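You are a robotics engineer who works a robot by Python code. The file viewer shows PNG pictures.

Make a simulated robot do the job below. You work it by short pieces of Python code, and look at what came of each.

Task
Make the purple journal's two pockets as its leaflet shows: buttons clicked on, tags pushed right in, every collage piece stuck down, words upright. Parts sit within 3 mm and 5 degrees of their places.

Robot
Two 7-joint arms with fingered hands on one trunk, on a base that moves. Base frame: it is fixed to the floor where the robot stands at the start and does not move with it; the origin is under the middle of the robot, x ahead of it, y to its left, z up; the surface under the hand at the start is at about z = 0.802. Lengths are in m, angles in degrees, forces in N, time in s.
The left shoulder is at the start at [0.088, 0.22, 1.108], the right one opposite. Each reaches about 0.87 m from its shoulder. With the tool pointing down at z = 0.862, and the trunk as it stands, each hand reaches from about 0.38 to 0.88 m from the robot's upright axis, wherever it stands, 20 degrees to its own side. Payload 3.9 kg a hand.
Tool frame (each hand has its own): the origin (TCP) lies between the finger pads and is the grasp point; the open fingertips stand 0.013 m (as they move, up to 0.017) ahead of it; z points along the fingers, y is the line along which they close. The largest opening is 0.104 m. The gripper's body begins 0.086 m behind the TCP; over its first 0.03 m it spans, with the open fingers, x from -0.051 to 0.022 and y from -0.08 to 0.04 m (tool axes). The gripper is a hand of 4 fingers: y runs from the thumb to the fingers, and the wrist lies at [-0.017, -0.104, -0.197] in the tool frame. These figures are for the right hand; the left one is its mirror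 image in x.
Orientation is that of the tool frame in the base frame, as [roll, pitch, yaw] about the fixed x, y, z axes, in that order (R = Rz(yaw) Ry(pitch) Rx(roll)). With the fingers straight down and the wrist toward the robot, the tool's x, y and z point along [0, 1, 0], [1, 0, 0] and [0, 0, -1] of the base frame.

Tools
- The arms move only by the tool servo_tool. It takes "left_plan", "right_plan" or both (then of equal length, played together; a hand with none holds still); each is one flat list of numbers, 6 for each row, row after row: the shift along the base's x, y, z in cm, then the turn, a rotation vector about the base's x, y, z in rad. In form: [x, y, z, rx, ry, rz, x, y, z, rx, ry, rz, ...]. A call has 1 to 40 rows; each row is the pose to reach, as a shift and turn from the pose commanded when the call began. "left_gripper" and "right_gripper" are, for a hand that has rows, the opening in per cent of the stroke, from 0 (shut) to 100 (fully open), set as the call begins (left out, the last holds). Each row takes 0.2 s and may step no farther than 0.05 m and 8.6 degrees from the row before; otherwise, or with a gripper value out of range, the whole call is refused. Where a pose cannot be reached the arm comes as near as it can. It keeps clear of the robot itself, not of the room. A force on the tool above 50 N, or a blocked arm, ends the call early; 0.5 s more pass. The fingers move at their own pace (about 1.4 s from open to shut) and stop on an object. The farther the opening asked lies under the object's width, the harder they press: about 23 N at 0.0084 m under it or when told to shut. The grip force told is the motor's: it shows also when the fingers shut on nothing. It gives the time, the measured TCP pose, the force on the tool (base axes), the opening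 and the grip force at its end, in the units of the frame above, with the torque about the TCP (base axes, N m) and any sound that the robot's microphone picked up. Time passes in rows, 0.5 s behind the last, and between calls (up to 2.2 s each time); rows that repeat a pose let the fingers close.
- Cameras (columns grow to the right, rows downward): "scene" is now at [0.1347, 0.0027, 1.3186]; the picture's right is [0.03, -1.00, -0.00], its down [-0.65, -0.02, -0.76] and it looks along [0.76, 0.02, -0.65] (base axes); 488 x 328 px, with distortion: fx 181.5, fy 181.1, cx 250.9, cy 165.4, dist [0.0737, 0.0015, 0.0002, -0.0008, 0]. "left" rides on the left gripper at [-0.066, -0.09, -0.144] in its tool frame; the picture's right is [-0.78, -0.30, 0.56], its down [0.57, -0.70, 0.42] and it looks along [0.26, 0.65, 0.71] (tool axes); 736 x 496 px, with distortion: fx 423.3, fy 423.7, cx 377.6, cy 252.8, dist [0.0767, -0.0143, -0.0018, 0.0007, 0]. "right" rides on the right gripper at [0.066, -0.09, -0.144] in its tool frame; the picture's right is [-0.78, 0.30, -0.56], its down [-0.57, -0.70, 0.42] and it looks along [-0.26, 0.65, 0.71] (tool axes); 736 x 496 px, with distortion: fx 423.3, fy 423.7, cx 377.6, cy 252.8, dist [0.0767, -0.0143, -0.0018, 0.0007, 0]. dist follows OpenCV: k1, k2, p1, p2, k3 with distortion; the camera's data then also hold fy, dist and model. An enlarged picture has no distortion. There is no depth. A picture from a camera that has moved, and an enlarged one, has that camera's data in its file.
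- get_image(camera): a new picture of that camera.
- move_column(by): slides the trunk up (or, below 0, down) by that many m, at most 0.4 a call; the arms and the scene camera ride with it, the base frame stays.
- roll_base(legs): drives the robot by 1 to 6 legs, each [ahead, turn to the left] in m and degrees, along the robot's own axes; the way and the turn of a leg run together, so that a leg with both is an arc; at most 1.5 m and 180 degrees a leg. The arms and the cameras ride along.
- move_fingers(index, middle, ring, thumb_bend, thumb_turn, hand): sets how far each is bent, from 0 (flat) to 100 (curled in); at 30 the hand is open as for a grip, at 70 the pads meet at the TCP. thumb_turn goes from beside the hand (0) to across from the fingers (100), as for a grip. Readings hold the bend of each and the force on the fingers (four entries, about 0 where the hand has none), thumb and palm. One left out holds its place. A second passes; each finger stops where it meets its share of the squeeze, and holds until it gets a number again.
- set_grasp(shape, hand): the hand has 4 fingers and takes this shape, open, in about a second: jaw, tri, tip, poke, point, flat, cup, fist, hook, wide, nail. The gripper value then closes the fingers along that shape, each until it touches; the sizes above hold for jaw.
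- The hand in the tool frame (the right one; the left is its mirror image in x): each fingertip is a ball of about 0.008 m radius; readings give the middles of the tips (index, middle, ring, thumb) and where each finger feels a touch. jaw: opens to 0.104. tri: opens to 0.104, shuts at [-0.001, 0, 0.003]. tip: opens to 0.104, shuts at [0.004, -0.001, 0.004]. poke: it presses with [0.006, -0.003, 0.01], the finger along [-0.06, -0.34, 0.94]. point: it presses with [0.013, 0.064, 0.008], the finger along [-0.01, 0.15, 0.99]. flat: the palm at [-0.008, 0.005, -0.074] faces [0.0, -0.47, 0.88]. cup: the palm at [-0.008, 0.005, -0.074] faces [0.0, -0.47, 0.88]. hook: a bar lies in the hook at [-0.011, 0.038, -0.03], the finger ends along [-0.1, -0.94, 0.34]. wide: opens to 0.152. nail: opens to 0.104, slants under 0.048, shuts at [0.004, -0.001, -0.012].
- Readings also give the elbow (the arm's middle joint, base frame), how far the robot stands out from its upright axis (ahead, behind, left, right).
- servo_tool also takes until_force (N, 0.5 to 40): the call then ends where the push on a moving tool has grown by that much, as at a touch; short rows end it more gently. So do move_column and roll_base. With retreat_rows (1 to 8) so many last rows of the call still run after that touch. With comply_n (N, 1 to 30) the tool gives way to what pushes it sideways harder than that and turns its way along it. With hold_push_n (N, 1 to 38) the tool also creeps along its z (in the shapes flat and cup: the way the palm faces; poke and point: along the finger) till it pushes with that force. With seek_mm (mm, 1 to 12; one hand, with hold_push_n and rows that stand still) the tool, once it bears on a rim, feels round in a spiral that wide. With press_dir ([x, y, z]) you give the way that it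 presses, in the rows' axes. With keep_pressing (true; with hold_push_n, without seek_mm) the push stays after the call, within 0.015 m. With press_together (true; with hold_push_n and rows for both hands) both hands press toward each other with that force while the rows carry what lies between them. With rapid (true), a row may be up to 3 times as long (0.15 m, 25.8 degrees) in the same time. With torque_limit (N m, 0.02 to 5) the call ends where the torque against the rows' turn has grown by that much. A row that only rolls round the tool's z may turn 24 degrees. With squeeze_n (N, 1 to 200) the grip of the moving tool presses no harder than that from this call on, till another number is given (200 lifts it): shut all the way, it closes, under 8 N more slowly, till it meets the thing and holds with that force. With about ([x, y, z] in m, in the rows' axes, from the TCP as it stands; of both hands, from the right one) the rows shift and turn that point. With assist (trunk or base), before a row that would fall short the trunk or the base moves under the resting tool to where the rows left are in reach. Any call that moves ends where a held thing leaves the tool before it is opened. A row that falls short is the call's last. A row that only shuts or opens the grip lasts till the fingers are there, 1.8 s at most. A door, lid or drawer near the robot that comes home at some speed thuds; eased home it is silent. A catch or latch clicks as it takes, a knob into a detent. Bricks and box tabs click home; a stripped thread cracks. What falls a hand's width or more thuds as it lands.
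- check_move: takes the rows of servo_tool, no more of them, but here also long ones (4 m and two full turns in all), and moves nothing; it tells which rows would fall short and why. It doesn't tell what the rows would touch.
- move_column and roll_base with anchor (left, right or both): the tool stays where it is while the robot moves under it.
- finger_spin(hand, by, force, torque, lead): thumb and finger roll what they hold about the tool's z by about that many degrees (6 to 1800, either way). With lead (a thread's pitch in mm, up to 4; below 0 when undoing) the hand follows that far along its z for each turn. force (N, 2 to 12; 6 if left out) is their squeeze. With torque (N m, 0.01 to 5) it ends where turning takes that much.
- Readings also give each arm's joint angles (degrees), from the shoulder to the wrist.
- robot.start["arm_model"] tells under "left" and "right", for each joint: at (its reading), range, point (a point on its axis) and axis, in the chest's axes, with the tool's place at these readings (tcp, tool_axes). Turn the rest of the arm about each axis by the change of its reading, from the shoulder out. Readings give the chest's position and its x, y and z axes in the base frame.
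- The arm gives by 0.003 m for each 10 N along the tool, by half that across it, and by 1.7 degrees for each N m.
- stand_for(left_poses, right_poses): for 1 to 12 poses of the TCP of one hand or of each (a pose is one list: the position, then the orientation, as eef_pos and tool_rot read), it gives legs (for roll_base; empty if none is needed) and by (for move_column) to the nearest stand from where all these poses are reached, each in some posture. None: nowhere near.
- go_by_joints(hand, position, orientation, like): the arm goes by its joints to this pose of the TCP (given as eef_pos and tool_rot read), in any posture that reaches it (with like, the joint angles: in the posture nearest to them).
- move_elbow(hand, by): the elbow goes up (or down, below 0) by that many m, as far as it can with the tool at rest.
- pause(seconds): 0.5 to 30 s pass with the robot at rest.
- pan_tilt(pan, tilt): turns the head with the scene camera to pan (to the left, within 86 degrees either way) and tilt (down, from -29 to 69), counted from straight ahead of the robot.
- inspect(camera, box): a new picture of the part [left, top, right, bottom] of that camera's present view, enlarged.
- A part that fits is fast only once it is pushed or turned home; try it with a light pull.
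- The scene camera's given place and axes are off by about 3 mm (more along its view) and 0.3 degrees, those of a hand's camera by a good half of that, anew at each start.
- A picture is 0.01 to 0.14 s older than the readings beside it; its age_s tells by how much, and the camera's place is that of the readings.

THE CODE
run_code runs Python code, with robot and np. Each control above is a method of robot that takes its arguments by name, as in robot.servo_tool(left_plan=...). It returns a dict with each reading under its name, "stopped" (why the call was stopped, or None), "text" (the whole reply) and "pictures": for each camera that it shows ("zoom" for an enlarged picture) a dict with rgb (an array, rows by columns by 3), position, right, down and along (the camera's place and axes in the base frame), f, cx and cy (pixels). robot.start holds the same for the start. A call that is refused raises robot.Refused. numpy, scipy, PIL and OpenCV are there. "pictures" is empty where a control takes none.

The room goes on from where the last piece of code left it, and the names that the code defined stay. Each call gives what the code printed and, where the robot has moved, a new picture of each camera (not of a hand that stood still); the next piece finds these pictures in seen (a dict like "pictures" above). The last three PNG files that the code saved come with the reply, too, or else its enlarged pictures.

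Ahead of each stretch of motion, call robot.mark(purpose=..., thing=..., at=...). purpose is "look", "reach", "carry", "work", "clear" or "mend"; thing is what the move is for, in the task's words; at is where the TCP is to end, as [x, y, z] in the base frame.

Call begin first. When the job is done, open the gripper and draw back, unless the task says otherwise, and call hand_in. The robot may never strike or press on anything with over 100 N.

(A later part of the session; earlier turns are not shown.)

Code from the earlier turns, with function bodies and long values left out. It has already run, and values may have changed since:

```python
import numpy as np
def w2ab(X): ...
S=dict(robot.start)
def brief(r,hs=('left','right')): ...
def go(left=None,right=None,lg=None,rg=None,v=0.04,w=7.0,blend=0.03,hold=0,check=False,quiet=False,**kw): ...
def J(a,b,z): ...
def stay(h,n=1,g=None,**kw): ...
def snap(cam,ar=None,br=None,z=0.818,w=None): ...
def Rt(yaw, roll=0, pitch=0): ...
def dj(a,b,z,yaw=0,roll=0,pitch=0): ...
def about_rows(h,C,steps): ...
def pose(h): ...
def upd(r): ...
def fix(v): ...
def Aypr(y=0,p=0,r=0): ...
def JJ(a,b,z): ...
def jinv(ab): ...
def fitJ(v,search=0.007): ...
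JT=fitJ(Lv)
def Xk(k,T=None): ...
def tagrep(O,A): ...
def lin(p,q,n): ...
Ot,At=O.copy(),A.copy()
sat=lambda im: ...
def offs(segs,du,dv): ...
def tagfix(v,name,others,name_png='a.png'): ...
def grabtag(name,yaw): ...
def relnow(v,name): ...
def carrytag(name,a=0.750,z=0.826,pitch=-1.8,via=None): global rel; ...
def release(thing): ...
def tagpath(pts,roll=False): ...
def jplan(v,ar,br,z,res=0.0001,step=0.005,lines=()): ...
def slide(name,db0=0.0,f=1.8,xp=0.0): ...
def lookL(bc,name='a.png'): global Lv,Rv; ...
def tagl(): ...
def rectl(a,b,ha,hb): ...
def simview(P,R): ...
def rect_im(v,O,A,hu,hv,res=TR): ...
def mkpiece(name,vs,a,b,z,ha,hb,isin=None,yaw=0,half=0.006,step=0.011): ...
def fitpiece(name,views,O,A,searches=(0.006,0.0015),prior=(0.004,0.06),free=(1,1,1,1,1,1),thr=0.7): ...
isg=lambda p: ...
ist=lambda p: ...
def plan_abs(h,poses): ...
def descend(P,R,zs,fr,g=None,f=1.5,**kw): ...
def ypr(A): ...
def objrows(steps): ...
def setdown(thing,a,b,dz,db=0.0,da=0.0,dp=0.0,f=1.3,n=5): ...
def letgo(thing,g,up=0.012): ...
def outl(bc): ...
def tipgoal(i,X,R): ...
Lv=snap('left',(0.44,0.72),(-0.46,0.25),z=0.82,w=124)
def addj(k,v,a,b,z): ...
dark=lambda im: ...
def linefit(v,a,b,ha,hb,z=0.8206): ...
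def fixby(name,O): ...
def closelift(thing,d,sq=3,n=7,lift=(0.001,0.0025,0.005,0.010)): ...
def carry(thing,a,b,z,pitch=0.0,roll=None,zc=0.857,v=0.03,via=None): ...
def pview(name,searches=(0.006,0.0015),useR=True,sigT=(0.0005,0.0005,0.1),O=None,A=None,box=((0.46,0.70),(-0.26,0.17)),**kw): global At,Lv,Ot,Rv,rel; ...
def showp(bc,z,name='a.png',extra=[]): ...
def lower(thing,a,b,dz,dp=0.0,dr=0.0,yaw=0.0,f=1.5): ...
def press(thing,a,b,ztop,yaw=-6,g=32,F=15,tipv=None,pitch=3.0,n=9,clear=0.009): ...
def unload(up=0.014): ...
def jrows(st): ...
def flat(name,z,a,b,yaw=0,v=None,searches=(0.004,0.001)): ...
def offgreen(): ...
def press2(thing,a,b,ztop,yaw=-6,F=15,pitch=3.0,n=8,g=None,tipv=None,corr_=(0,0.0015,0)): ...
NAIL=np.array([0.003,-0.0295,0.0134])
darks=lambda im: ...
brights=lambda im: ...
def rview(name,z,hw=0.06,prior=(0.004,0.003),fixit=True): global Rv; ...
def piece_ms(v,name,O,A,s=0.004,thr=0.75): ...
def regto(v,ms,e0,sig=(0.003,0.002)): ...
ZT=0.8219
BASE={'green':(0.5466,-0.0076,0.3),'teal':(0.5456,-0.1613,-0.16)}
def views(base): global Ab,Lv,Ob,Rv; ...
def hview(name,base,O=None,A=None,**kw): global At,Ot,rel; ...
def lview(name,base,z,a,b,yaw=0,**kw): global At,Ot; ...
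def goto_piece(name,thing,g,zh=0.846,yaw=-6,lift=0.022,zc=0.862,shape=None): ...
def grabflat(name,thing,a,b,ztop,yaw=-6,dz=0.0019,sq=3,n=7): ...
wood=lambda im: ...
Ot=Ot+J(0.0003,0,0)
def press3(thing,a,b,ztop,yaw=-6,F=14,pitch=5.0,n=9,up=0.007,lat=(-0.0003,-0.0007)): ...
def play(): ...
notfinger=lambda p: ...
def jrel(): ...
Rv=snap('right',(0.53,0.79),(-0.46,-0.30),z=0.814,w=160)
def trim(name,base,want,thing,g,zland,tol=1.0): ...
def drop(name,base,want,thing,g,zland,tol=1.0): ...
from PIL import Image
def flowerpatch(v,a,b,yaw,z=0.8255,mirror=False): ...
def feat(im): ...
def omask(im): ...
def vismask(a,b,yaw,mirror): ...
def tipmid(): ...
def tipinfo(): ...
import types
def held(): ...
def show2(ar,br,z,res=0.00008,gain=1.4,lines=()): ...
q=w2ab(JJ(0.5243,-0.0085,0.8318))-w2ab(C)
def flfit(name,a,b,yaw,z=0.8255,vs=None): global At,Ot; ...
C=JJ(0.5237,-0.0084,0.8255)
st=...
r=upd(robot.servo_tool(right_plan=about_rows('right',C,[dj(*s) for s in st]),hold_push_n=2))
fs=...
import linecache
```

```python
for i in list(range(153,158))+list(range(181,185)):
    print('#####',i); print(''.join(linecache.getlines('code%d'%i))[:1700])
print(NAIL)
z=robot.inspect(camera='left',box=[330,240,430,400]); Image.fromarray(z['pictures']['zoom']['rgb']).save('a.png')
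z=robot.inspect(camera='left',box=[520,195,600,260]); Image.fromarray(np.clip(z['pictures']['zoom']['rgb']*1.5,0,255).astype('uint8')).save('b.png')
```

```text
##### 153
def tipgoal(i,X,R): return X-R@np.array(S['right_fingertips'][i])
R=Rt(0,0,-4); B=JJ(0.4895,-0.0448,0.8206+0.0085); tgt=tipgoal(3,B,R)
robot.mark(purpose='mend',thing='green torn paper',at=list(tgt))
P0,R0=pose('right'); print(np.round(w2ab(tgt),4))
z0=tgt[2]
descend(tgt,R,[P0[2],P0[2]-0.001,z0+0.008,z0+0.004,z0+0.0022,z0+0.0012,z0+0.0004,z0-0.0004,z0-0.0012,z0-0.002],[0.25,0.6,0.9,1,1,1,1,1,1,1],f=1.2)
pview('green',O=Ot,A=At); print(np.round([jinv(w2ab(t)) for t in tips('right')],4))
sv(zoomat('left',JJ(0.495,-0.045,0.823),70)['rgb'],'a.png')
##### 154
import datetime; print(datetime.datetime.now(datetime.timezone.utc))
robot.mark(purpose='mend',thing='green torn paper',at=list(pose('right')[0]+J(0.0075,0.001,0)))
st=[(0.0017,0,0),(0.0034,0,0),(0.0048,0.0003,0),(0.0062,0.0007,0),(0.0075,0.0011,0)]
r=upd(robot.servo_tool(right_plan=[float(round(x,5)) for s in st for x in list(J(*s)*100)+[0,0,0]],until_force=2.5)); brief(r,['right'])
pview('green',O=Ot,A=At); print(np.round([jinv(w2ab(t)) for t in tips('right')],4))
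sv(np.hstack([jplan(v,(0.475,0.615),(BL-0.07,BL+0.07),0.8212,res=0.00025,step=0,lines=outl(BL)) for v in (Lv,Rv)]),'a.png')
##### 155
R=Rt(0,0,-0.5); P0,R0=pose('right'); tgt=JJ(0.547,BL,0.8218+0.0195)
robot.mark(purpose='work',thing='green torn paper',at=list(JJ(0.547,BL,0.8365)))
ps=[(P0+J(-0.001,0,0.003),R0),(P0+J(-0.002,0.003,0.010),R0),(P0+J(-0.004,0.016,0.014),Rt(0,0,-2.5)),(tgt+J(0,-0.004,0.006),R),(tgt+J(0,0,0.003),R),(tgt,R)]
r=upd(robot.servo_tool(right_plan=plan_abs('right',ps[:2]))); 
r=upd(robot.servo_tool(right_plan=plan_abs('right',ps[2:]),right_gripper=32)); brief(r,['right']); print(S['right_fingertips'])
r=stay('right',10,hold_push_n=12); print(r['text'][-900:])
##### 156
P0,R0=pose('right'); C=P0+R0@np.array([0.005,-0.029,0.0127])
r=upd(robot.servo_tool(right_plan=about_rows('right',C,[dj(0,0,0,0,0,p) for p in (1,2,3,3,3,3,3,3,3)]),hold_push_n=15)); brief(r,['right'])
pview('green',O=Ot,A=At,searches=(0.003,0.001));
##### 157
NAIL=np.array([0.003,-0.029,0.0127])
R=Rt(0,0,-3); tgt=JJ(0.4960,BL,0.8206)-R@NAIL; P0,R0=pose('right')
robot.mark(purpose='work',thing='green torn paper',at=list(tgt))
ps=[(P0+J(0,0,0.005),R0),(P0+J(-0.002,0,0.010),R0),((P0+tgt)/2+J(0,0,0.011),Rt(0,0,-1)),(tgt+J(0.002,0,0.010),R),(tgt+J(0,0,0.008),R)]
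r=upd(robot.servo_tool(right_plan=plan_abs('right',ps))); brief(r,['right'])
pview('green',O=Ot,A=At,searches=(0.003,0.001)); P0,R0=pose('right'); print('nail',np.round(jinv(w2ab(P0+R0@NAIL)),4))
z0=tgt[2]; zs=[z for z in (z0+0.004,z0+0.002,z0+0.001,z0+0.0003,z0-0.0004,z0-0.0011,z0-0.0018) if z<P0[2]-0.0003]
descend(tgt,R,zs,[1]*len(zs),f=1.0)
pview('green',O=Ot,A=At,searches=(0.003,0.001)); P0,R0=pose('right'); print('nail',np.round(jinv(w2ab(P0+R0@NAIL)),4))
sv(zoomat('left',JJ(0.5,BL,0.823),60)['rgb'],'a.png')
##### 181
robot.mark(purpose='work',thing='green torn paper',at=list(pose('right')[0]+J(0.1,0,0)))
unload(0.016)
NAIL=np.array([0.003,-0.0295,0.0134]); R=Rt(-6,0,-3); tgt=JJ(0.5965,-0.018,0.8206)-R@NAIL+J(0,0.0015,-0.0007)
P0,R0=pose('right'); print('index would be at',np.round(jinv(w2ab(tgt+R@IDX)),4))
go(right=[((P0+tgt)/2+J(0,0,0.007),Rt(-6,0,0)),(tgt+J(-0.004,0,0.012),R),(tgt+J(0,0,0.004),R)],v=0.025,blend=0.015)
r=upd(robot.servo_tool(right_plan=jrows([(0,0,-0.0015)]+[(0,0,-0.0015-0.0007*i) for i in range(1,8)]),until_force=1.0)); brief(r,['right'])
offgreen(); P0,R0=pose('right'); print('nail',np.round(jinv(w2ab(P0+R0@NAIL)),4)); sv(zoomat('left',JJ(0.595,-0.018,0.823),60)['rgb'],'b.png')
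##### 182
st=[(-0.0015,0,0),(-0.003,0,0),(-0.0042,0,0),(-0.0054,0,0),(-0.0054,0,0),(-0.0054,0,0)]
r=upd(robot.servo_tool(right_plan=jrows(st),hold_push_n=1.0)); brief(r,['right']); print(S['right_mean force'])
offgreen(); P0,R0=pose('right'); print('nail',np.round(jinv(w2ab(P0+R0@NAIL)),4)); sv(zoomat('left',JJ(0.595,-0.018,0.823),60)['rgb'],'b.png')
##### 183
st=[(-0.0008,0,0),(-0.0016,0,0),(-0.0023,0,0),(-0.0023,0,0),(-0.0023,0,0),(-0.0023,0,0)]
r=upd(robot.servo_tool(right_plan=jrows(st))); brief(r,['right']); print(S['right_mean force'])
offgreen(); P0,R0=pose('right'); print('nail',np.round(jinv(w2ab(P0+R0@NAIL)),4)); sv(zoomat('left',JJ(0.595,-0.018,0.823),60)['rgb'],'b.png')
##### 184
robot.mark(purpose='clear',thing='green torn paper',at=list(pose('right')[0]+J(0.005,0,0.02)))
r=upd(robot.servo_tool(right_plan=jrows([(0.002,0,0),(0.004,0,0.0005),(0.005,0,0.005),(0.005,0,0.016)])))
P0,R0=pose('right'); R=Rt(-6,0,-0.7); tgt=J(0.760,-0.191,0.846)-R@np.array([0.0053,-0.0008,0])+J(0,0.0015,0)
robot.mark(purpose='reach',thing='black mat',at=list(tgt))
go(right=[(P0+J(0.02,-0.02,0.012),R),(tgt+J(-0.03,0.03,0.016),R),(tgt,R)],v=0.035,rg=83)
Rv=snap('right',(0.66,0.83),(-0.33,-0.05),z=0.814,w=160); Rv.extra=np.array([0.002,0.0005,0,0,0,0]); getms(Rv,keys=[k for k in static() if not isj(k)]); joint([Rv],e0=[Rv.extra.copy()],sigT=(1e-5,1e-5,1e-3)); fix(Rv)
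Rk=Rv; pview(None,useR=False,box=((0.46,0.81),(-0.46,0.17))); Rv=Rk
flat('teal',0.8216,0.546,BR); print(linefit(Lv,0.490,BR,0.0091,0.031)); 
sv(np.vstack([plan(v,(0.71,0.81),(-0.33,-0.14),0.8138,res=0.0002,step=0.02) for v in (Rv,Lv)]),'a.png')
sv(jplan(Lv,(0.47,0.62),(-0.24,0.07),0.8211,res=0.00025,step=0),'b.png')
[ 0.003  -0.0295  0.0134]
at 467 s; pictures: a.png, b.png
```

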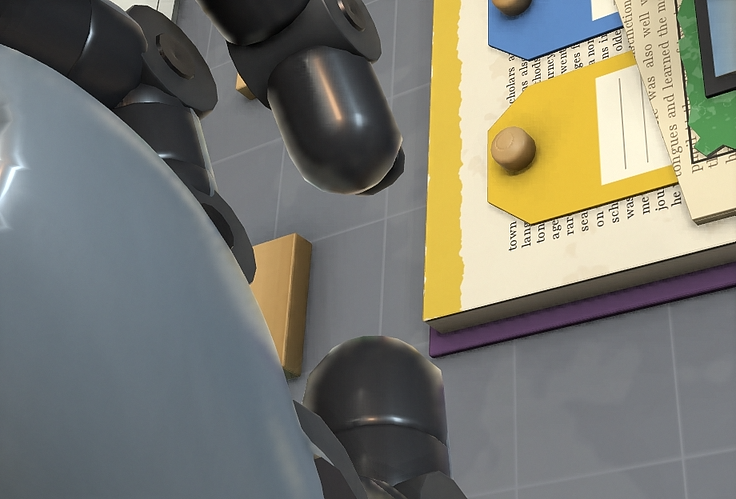

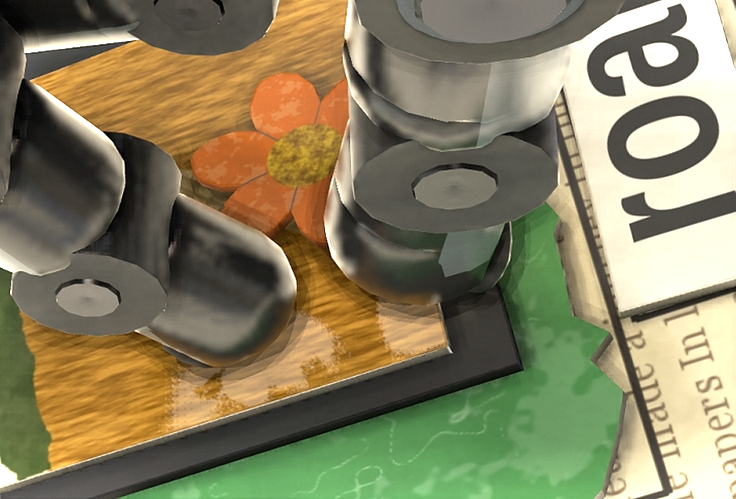

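```python
import re
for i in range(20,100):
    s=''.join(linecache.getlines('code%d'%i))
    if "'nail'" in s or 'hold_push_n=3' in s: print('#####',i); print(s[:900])
P0,R0=pose('right'); R=Rt(56,0,0); tgt=JJ(0.5238,-0.0085,0.845)-R@np.array([0.0046,-0.0007,0])
go(right=[(P0+J(0,0,0.02),R0),(tgt,R)],check=True)
```

```text
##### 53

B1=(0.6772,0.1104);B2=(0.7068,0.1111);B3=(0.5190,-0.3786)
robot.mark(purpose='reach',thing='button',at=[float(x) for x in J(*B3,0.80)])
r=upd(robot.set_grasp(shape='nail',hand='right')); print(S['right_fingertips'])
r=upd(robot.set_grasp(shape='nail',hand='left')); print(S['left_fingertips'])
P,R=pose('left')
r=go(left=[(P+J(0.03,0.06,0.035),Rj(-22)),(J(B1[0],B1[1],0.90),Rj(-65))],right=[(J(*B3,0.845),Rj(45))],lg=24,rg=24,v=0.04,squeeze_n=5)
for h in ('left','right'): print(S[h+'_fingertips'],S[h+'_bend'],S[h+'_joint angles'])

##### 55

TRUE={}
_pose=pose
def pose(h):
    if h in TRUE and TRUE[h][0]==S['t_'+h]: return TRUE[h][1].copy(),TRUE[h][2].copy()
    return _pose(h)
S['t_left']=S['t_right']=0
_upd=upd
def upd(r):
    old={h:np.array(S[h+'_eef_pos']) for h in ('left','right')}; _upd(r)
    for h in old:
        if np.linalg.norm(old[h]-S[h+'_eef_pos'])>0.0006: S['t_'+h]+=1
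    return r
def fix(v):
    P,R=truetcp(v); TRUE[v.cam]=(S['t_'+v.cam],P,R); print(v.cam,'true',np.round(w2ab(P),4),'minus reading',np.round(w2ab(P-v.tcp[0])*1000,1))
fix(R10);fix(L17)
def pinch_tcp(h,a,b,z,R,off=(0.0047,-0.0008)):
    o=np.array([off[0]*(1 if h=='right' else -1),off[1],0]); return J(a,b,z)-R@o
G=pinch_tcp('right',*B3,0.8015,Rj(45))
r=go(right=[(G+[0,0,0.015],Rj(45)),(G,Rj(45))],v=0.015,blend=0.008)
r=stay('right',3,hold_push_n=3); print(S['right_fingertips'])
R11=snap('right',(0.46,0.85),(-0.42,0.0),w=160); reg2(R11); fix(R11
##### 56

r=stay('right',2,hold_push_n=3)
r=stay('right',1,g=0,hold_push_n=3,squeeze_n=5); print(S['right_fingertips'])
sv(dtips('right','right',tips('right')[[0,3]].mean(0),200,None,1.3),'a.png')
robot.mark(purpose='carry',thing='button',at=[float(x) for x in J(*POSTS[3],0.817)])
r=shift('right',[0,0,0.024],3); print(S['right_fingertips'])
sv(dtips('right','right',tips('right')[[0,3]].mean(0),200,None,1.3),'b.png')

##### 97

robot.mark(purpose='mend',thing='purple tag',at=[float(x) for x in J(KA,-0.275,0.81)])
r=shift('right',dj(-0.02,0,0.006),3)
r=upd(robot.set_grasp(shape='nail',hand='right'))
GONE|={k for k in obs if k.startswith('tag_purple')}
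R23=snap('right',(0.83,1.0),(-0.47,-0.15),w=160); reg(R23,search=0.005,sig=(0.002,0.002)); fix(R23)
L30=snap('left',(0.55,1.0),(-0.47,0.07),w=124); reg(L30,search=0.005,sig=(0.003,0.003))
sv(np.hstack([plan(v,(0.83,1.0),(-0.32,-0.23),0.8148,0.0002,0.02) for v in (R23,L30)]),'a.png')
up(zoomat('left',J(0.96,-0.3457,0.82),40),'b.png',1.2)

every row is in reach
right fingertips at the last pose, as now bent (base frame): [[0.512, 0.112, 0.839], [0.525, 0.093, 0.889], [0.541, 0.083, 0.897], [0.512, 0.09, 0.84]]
at 467 s; pictures: scene
```

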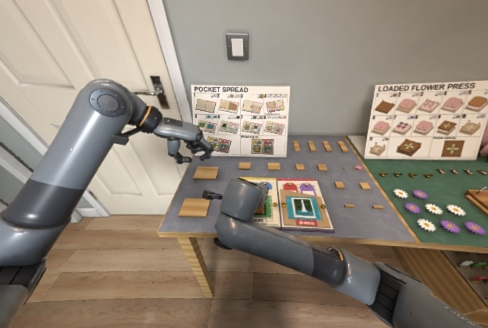

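```python
NP=np.array([0.0046,-0.0007,0]); YN=56
P0,R0=pose('right'); R=Rt(YN,0,0); tgt=JJ(0.5238,-0.0085,0.838)-R@NP
robot.mark(purpose='mend',thing='orange flower',at=list(tgt))
ps=[(P0+J(-0.0004,0,0.003),R0),(P0+J(-0.0005,0,0.008),R0),(P0+J(0,-0.002,0.014),Rt(-13,0,-1)),(P0+J(0,-0.005,0.017),Rt(-5,0,0)),(P0+J(0,-0.008,0.018),Rt(3,0,0))]
r=upd(robot.servo_tool(right_plan=plan_abs('right',ps))); brief(r,['right'])
r=upd(robot.set_grasp(shape='nail',hand='right')); brief(r,['right'])
P0,R0=pose('right'); ys=np.linspace(3,YN,9)[1:]
ps=[]
for i,y in enumerate(ys):
    k=(i+1)/len(ys); Q=P0+(tgt-P0)*k; Q[2]=P0[2]+(tgt[2]-P0[2])*k**3; ps.append((Q,Rt(y,0,0)))
r=upd(robot.servo_tool(right_plan=plan_abs('right',ps),right_gripper=31)); brief(r,['right']); print(S['right_fingertips'],S['right_joint angles'])
views('green'); tipinfo()
flfit('orange',0.524,-0.0085,7.5)
show2((0.495,0.555),(-0.045,0.03),0.8255,res=0.0001)
```

```text
right ab [0.5224 0.0018 0.8537] rot [179.5, 0.3, 104.6] F [-0.4, -0.4, 1.1] gap 0.0024 gf 0.0 ff [0.1, 0.1, 0.0, 0.1, 0.0, 0.0]
  > right joints allow a turn about the tool's z of: [20.0, -200.0]
right ab [0.5225 0.0023 0.8535] rot [179.5, 0.3, 104.5] F [-0.4, 0.2, 0.6] gap 0.0931 gf 0.0 ff [0.1, 0.1, 0.1, 0.0, 0.1, 0.0]
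right ab [ 0.527  -0.0096  0.8373] rot [-179.7, -0.1, 158.1] F [0.0, 0.5, 0.1] gap 0.0344 gf 3.6 ff [0.1, 0.1, 0.0, 0.0, 0.0, 0.1]
  > right joints allow a turn about the tool's z of: [80.0, -150.0]
[[0.0098, 0.0231, -0.0118], [-0.0111, -0.0031, -0.0468], [-0.0303, -0.0073, -0.0542], [-0.0004, -0.0262, -0.0132]] [36.4, 40.6, -45.3, 122.8, 49.8, -72.3, 13.7]
JT [-3.86  0.88] -0.73
  left n 10 nj 2 extra [-0.4 -1.9  1.4] [-0.1  -0.04 -0.11] med 0.18 outl [('qN8', 1.4)]
patches [('left', 7, 0.02)] at [ 0.5434 -0.006   0.8219] yaw -0.34 pitch 0.00 roll 0.00
right n 1 extra [-0.5 -1.2 -0.3] [ 0.01 -0.01  0.  ] med 0.01
right n 3 extra [-0.3 -1.2 -1.3] [ 0.01 -0.01  0.  ] med 0.03
right true [ 0.5258 -0.0089  0.8386] minus reading [-1.2  0.7  1.3]
base(j) [ 0.5462 -0.0073] 0.39
tips(j) [[0.5331, 0.0143, 0.8503], [0.5149, -0.0326, 0.8519]] mid [ 0.524  -0.0091  0.8511] line 68.7 deg, dz -1.6 mm
patches [('left', 7, 0.83), ('right', 9, 0.07)] at [ 0.5209 -0.0066  0.8255] yaw 6.83 pitch 0.00 roll 0.00
centre(j) [ 0.5238 -0.0082] yaw(j) 7.56 rel base [-22.5  -0.9]
at 471 s; pictures: scene, right, a.png, b.png
```

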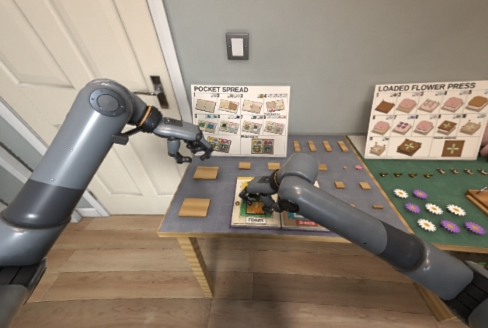

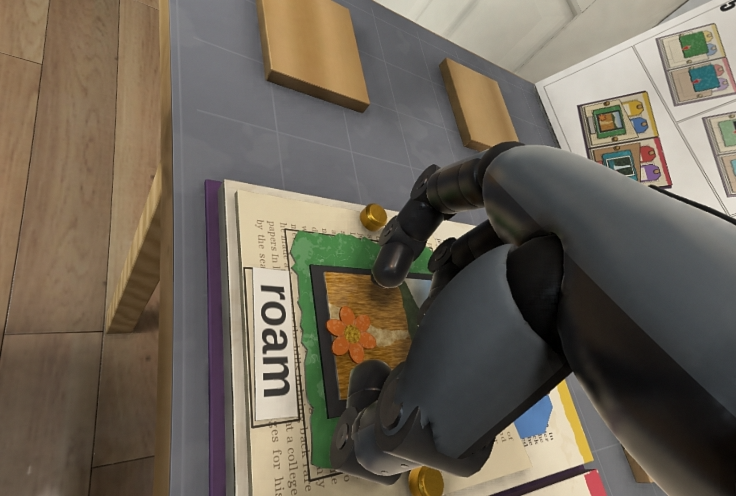

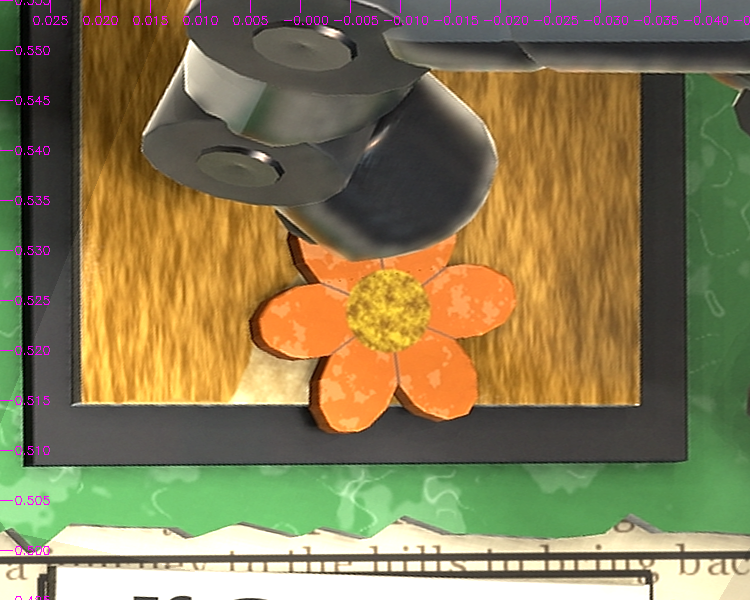

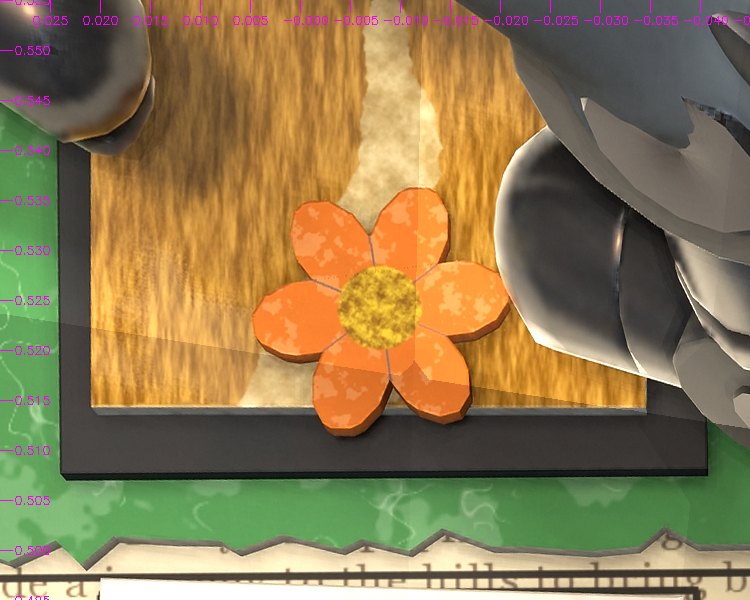

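```python
C=tipmid(); q=w2ab(JJ(0.5241,-0.0083,0.83))-w2ab(C); print(q)
robot.mark(purpose='mend',thing='orange flower',at=list(pose('right')[0]+J(q[0],q[1],-0.0155)))
st=[(q[0]*k,q[1]*k,-dz,-1.0*k,0,0) for k,dz in ((0.5,0.004),(1,0.008),(1,0.011),(1,0.0128),(1,0.014),(1,0.015),(1,0.016),(1,0.017),(1,0.018))]
r=upd(robot.servo_tool(right_plan=about_rows('right',C,[dj(*s) for s in st]),right_gripper=27,until_force=1.5)); brief(r,['right']); print(S['right_fingertips'])
views('green'); tipinfo()
show2((0.495,0.555),(-0.045,0.03),0.8263,res=0.0001)
```

```text
[ 0.00011565  0.00082903 -0.02111448]
right ab [ 0.5254 -0.0083  0.82  ] rot [-179.7, 0.0, 157.0] F [0.2, 0.8, 1.1] gap 0.0278 gf 0.0 ff [1.5, 0.1, 0.0, 0.0, 0.1, 0.0]
  > right_touch: [[0.0122, 0.0174, -0.0038], -, -, -]
  > right joints allow a turn about the tool's z of: [80.0, -150.0]
[[0.0088, 0.0212, -0.0118], [-0.0103, -0.0028, -0.0463], [-0.0295, -0.007, -0.054], [0.001, -0.0217, -0.0131]]
JT [-3.82  0.84] -0.77
  left n 8 nj 2 extra [-0.5 -1.8  1.4] [-0.1  -0.04 -0.11] med 0.18 outl [('qN1', 0.7)]
patches [('left', 6, 0.02)] at [ 0.5433 -0.0059  0.8219] yaw -0.35 pitch 0.00 roll 0.00
right n 1 extra [ 0.6 -0.7 -0.2] [ 0.01 -0.01  0.  ] med 0.0
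right n 1 extra [ 0.6 -0.7 -0.2] [ 0.01 -0.01  0.  ] med 0.0
right true [ 0.5257 -0.0079  0.8207] minus reading [0.3 0.4 0.7]
base(j) [ 0.5461 -0.0072] 0.42
tips(j) [[0.5331, 0.0131, 0.8324], [0.5156, -0.0268, 0.834]] mid [ 0.5243 -0.0068  0.8332] line 66.3 deg, dz -1.5 mm
at 473 s; pictures: scene, right, a.png, b.png
```

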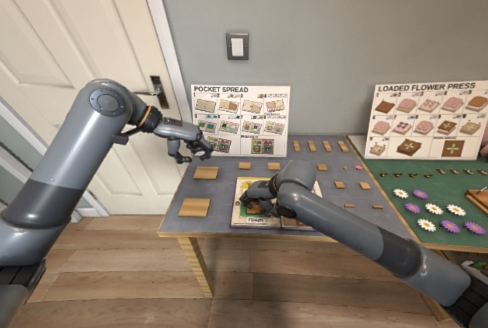

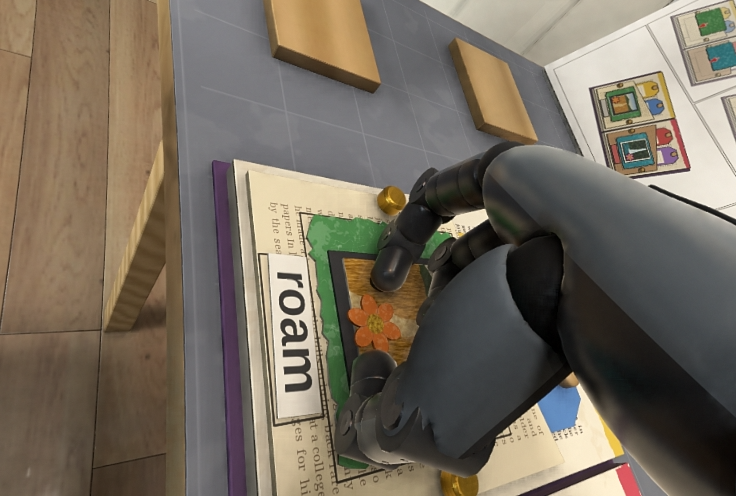

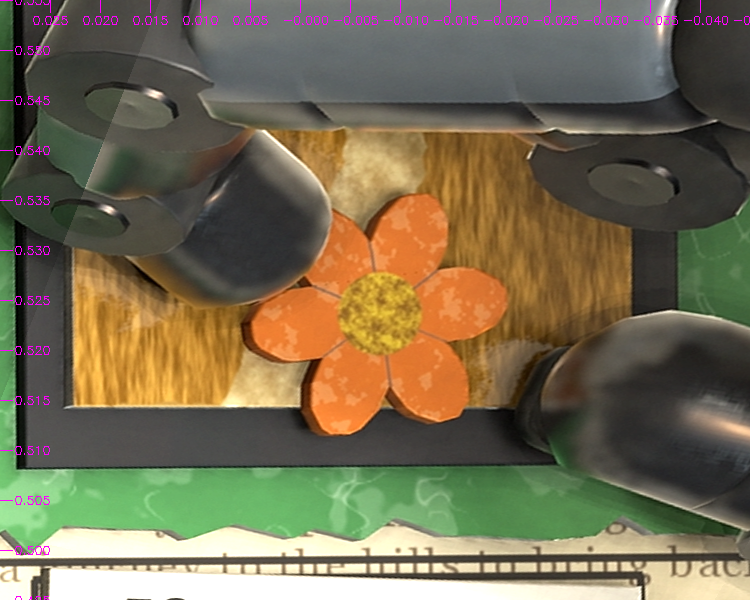

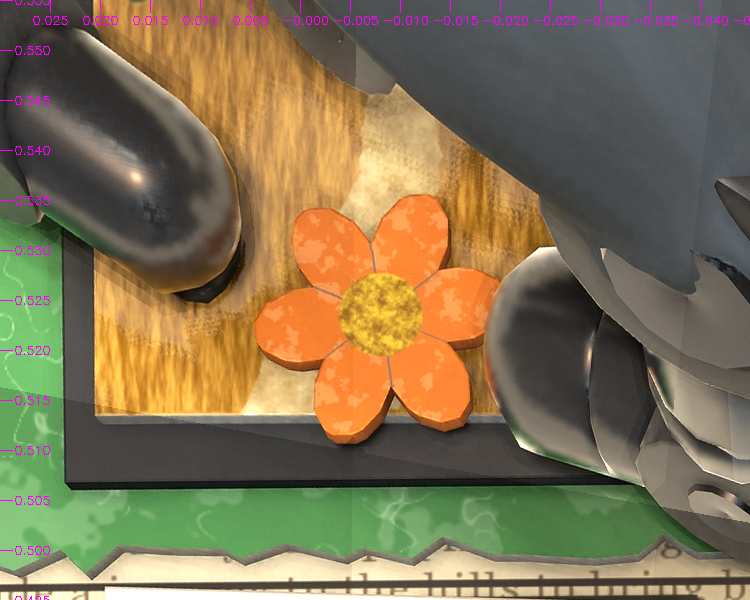

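```python
robot.mark(purpose='mend',thing='orange flower',at=list(pose('right')[0]+J(0.001,-0.0005,0)))
r=upd(robot.servo_tool(right_plan=jrows([(0.0007,-0.0003,0),(0.0012,-0.0005,0)]+[(0.0012,-0.0005,0)]*3),right_gripper=0,squeeze_n=4,hold_push_n=2)); brief(r,['right']); print(S['right_fingertips'])
views('green'); tipinfo()
flfit('orange',0.524,-0.008,7.5,z=0.8263)
show2((0.495,0.555),(-0.045,0.03),0.8263,res=0.0001)
```

```text
right ab [ 0.5284 -0.0101  0.8203] rot [-179.7, -0.3, 157.0] F [0.0, 0.4, 1.1] gap 0.0186 gf 4.5 ff [4.1, 0.0, 0.0, 0.0, 3.5, 0.0]
  > right_touch: [[0.0068, 0.0111, -0.0049], -, -, [0.0023, -0.014, -0.0054]]
  > right joints allow a turn about the tool's z of: [80.0, -150.0]
[[0.0094, 0.0148, -0.0121], [-0.0117, -0.0034, -0.0521], [-0.0299, -0.0076, -0.0599], [0.0, -0.019, -0.0127]]
JT [-3.98  0.78] -0.7
  left n 9 nj 2 extra [-0.2 -1.7  1.6] [-0.1  -0.05 -0.1 ] med 0.25 outl [('qN8', 1.2), ('qN9', 1.5)]
patches [('left', 5, 0.04)] at [ 0.5433 -0.0059  0.8219] yaw -0.34 pitch 0.00 roll 0.00
no matches
no matches
right true [ 0.5301 -0.0109  0.8212] minus reading [ 1.7 -0.8  0.9]
base(j) [ 0.5464 -0.0071] 0.36
tips(j) [[0.5337, 0.0053, 0.8333], [0.5226, -0.028, 0.834]] mid [ 0.5282 -0.0114  0.8336] line 71.5 deg, dz -0.7 mm
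patches [('left', 7, 0.05)] at [ 0.52   -0.0092  0.8263] yaw 7.15 pitch 0.00 roll 0.00
centre(j) [ 0.5231 -0.0107] yaw(j) 7.85 rel base [-23.3  -3.6]
at 475 s; pictures: scene, right, a.png, b.png
```

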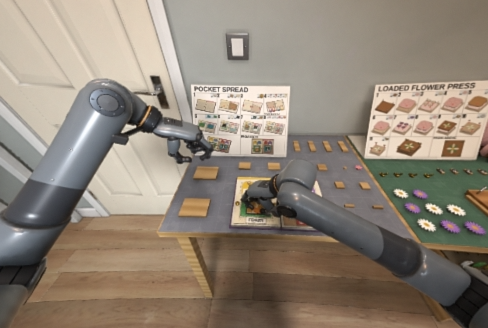

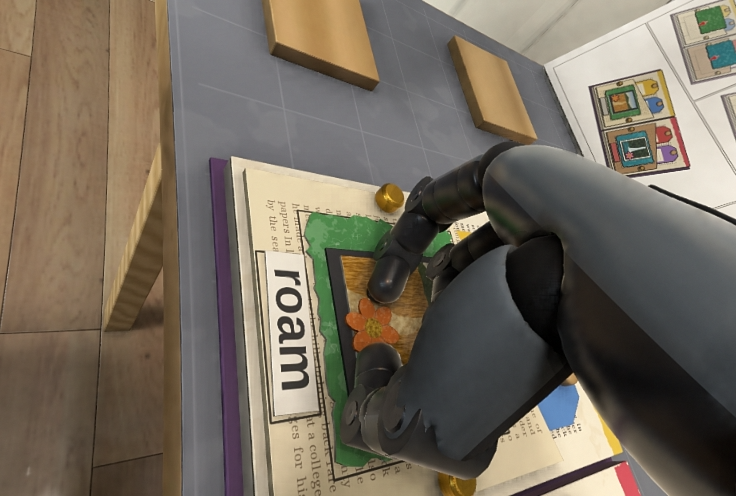

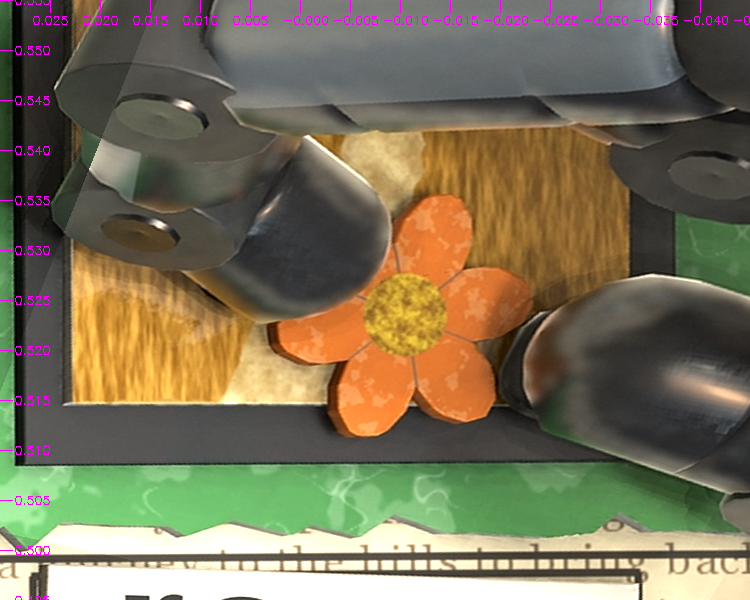

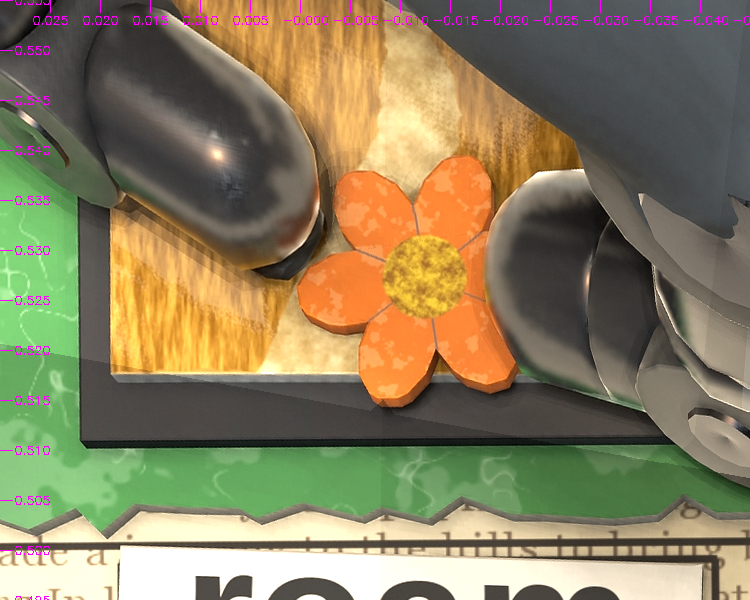

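```python
C=JJ(0.5235,-0.0106,0.8263); want=np.array([-21.4,18.0]); d=(want-np.array([-22.9,-3.5]))/1000
robot.mark(purpose='mend',thing='orange flower',at=list(pose('right')[0]+J(d[0],d[1],0.0005)))
st=[(0,0,0.0012,0,0,0)]+[(d[0]*k,d[1]*k,z,-7.8*k,0,0) for k,z in ((0.06,0.002),(0.25,0.0022),(0.5,0.0022),(0.75,0.002),(0.93,0.0015),(1,0.001))]
r=upd(robot.servo_tool(right_plan=about_rows('right',C,[dj(*s) for s in st]))); brief(r,['right']); print(S['right_fingertips'])
pview(None,useR=False); Ob,Ab=fitpiece('green',[Lv],JJ(0.5463,-0.0071,ZT),Aypr(JT[2]+0.37),(0.003,0.001),free=(1,1,0,0,0,1))
Rv=snap('right',(0.46,0.66),(-0.09,0.09),z=0.825,w=160); Rv.extra=np.array([-0.0003,-0.001,-0.0005,0,0,0])
flfit('orange',0.525,0.0108,0,z=0.8273,vs=[Lv])
show2((0.495,0.555),(-0.03,0.045),0.8273,res=0.0001)
```

```text
right ab [0.5296 0.0098 0.8212] rot [-179.6, -0.2, 149.0] F [-0.3, -0.7, 0.5] gap 0.0181 gf 4.2 ff [3.1, 0.0, 0.0, 0.0, 3.2, 0.0]
  > right_touch: [[0.007, 0.0104, -0.0056], -, -, [0.0019, -0.0142, -0.0049]]
  > right joints allow a turn about the tool's z of: [80.0, -150.0]
[[0.0094, 0.0148, -0.0121], [-0.0108, -0.0028, -0.053], [-0.0298, -0.0053, -0.0604], [0.0, -0.019, -0.0127]]
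JT [-3.01  0.88] -0.61
  left n 8 nj 2 extra [-0.4 -1.8  1.1] [-0.1  -0.04 -0.1 ] med 0.17 outl [('qN1', 0.7)]
patches [('left', 2, 0.0)] at [ 0.5439 -0.0062  0.8219] yaw -0.16 pitch 0.00 roll 0.00
patches [('left', 8, 0.03)] at [0.5228 0.0113 0.8273] yaw -0.37 pitch 0.00 roll 0.00
centre(j) [0.5248 0.0098] yaw(j) 0.24 rel base [-21.3  17.2]
at 477 s; pictures: scene, right, a.png, b.png
```

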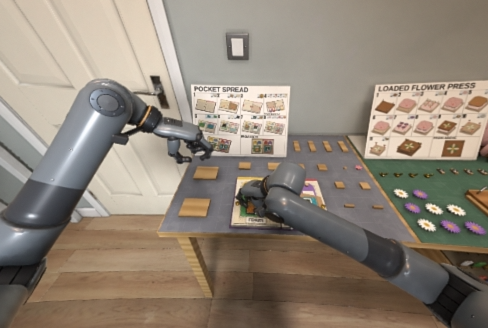

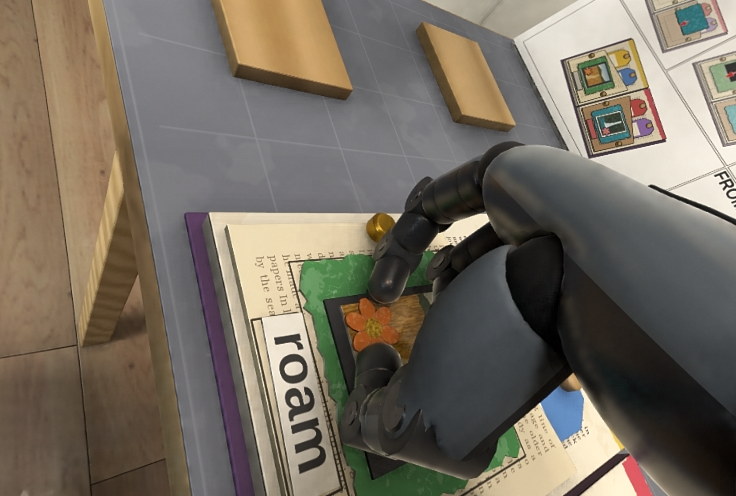

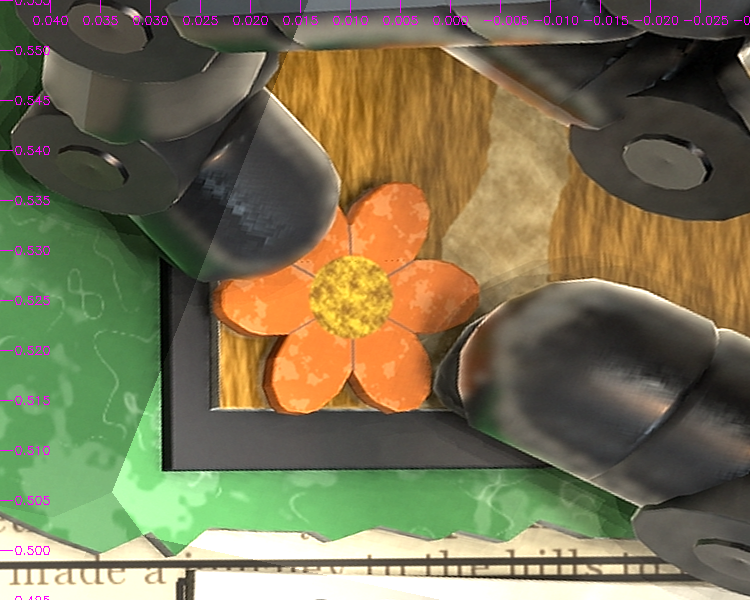

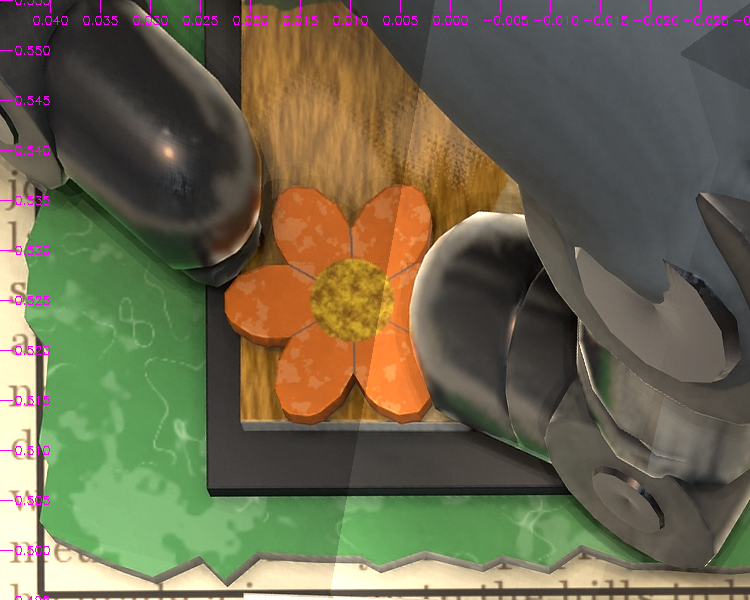

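```python
robot.mark(purpose='carry',thing='orange flower',at=list(pose('right')[0]+J(0,0.0007,-0.0008)))
r=upd(robot.servo_tool(right_plan=jrows([(0,0.0005,-0.0004),(0,0.0007,-0.0008)]))); brief(r,['right'])
robot.mark(purpose='clear',thing='orange flower',at=list(pose('right')[0]+J(0,0,0.009)))
r=upd(robot.servo_tool(right_plan=jrows([(0,0,0),(0,0,0),(0,0,0.0005),(0,0,0.003),(0,0,0.008)]),right_gripper=26)); brief(r,['right'])
def views2(base,bc):
    global Rv,Ob,Ab,Lv
    pview(None,useR=False); a,b,y=BASE[base]; Ob,Ab=fitpiece(base,[Lv],JJ(a,b,ZT),Aypr(JT[2]+y),(0.003,0.001),free=(1,1,0,0,0,1))
    Rv=snap('right',(0.46,0.66),(bc-0.09,bc+0.09),z=0.825,w=160); Rv.extra=np.array([-0.0003,-0.001,-0.0005,0,0,0])
    ms=piece_ms(Rv,base,Ob,Ab); regto(Rv,ms,Rv.extra.copy()); fix(Rv)
views2('green',0); tipinfo()
flfit('orange',0.525,0.0108,0,z=0.8263,vs=[Lv]); flfit('orange',0.525,0.0108,0,z=0.8263,vs=[Rv])
show2((0.495,0.555),(-0.03,0.045),0.8263,res=0.0001)
```

```text
right ab [0.5283 0.0113 0.8198] rot [-179.6, -0.2, 149.0] F [0.5, -0.6, 0.0] gap 0.0181 gf 4.1 ff [3.2, 0.0, 0.0, 0.1, 3.3, 0.0]
  > right_touch: [[0.0071, 0.0098, -0.0053], -, -, [0.0018, -0.0132, -0.005]]
  > right joints allow a turn about the tool's z of: [80.0, -150.0]
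right ab [0.5277 0.0096 0.8278] rot [-179.6, -0.2, 149.0] F [1.1, 0.8, 0.4] gap 0.0273 gf 0.0 ff [0.1, 0.0, 0.0, 0.1, 0.1, 0.0]
  > right joints allow a turn about the tool's z of: [70.0, -140.0]
JT [-3.41  0.81] -0.69
  left n 7 nj 2 extra [-0.7 -2.1  1. ] [-0.1  -0.05 -0.11] med 0.15 outl []
too few patches 1
right n 1 extra [ 0.4 -2.1 -0.4] [0.01 0.   0.  ] med 0.0
right true [0.5279 0.0113 0.8292] minus reading [0.2 1.7 1.4]
tips(j) [[0.538, 0.0309, 0.8408], [0.5154, -0.007, 0.8421]] mid [0.5267 0.012  0.8415] line 59.3 deg, dz -1.3 mm
patches [('left', 9, 0.06)] at [0.5216 0.0119 0.8263] yaw -0.62 pitch 0.00 roll 0.00
centre(j) [0.5239 0.0104] yaw(j) 0.07 rel base [-22.4  17.7]
patches [('right', 8, 0.03)] at [0.5218 0.0117 0.8263] yaw -0.57 pitch 0.00 roll 0.00
centre(j) [0.524  0.0102] yaw(j) 0.12 rel base [-22.3  17.5]
at 480 s; pictures: scene, right, a.png, b.png
```

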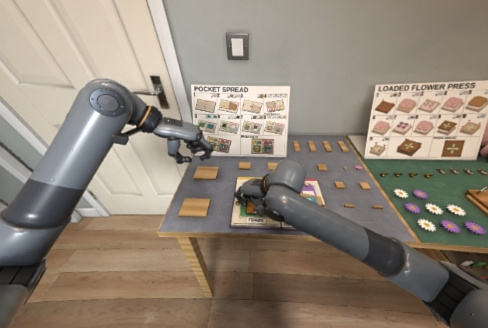

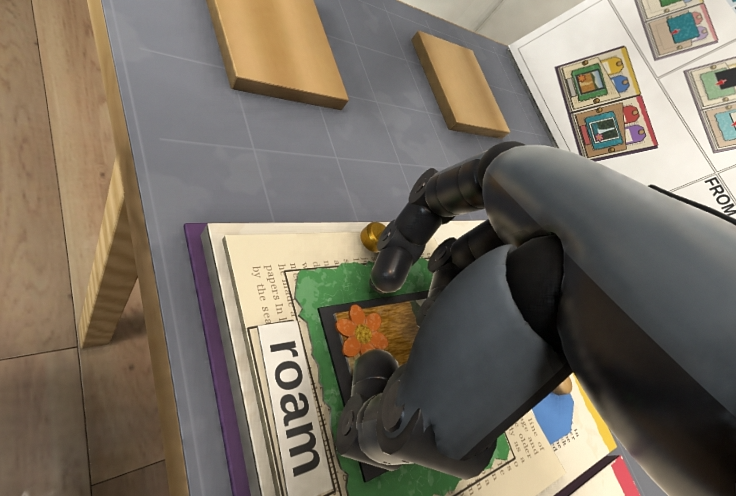

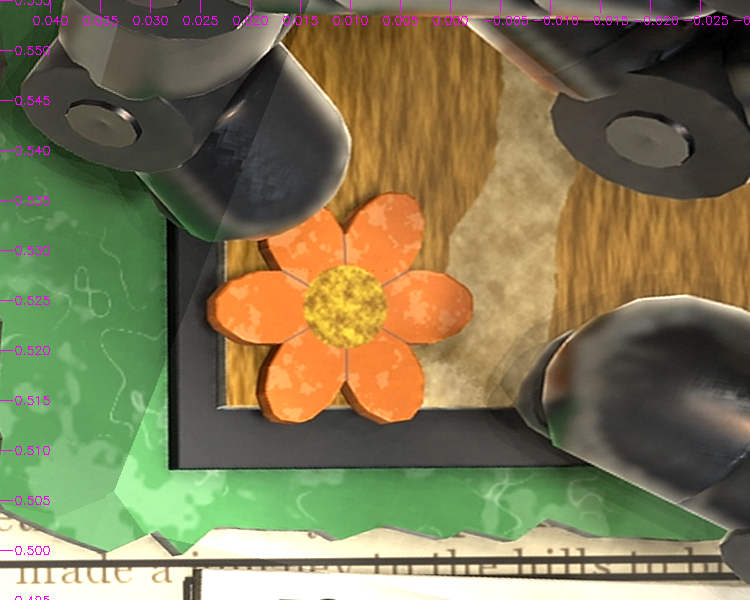

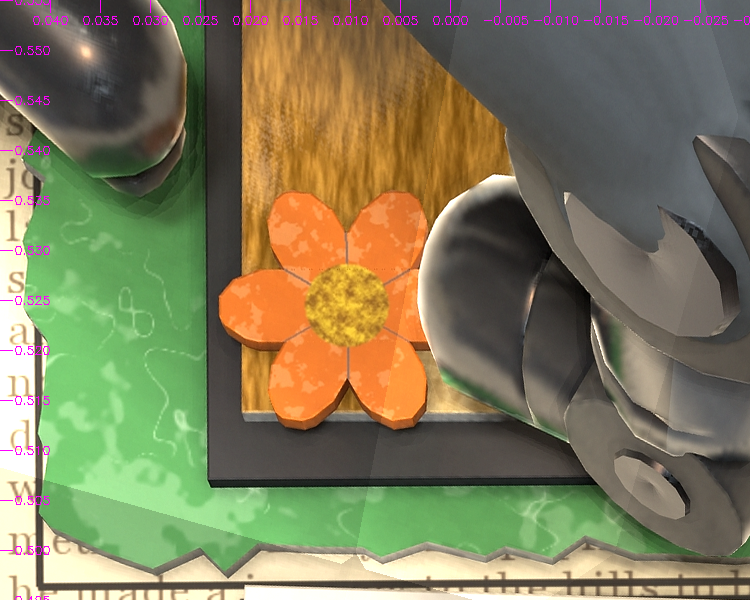

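```python
robot.mark(purpose='work',thing='orange flower',at=list(pose('right')[0]+J(-0.001,0,-0.007)))
r=upd(robot.servo_tool(right_plan=jrows([(-0.0004,0,0),(-0.0008,0,-0.001),(-0.001,0,-0.0025),(-0.001,0,-0.004)]),right_gripper=5,squeeze_n=200)); brief(r,['right']); print(S['right_fingertips'])
r=stay('right',9,hold_push_n=13); print(S['right_mean force'],S['right_fingertips'])
views2('green',0); tipinfo()
flfit('orange',0.524,0.0104,0,z=0.8263,vs=[Lv])
show2((0.495,0.555),(-0.03,0.045),0.8263,res=0.0001)
```

```text
right ab [0.5265 0.0118 0.8227] rot [-179.6, -0.2, 149.1] F [0.6, -0.1, 0.0] gap 0.0054 gf 0.1 ff [0.0, 0.1, 0.0, 0.0, 0.1, 0.1]
  > right joints allow a turn about the tool's z of: [80.0, -140.0]
[[0.0074, 0.0096, -0.012], [-0.0113, -0.0038, -0.0458], [-0.0306, -0.0073, -0.0543], [-0.0004, -0.0113, -0.0139]]
right ab [0.5275 0.0127 0.8182] rot [179.8, -0.1, 149.1] F [-0.1, -1.8, 12.8] gap 0.0052 gf 1.3 ff [5.0, 0.1, 0.0, 0.0, 8.7, 0.0]
  > right_touch: [[0.0076, 0.0059, -0.0076], -, -, [0.0049, -0.0089, -0.0084]]
  > right joints allow a turn about the tool's z of: [80.0, -140.0]
[0.06, -1.26, 10.2] [[0.0078, 0.007, -0.0145], [-0.0115, -0.0026, -0.0517], [-0.0296, -0.0065, -0.0589], [0.0017, -0.0082, -0.0157]]
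JT [-2.97  1.15] -0.62
  left n 7 nj 2 extra [-0.4 -1.7  0. ] [-0.1  -0.04 -0.1 ] med 0.16 outl []
too few patches 1
right n 1 extra [-0.3 -0.4 -0.5] [-0.  0. -0.] med 0.0
right true [0.527  0.013  0.8186] minus reading [-0.5  0.3  0.4]
tips(j) [[0.5278, 0.0216, 0.8331], [0.5222, 0.0062, 0.8343]] mid [0.525  0.0139 0.8337] line 69.8 deg, dz -1.1 mm
too few patches 0
centre(j) [0.524  0.0104] yaw(j) -0.00 rel base [-22.3  17.7]
at 484 s; pictures: scene, right, a.png, b.png
```

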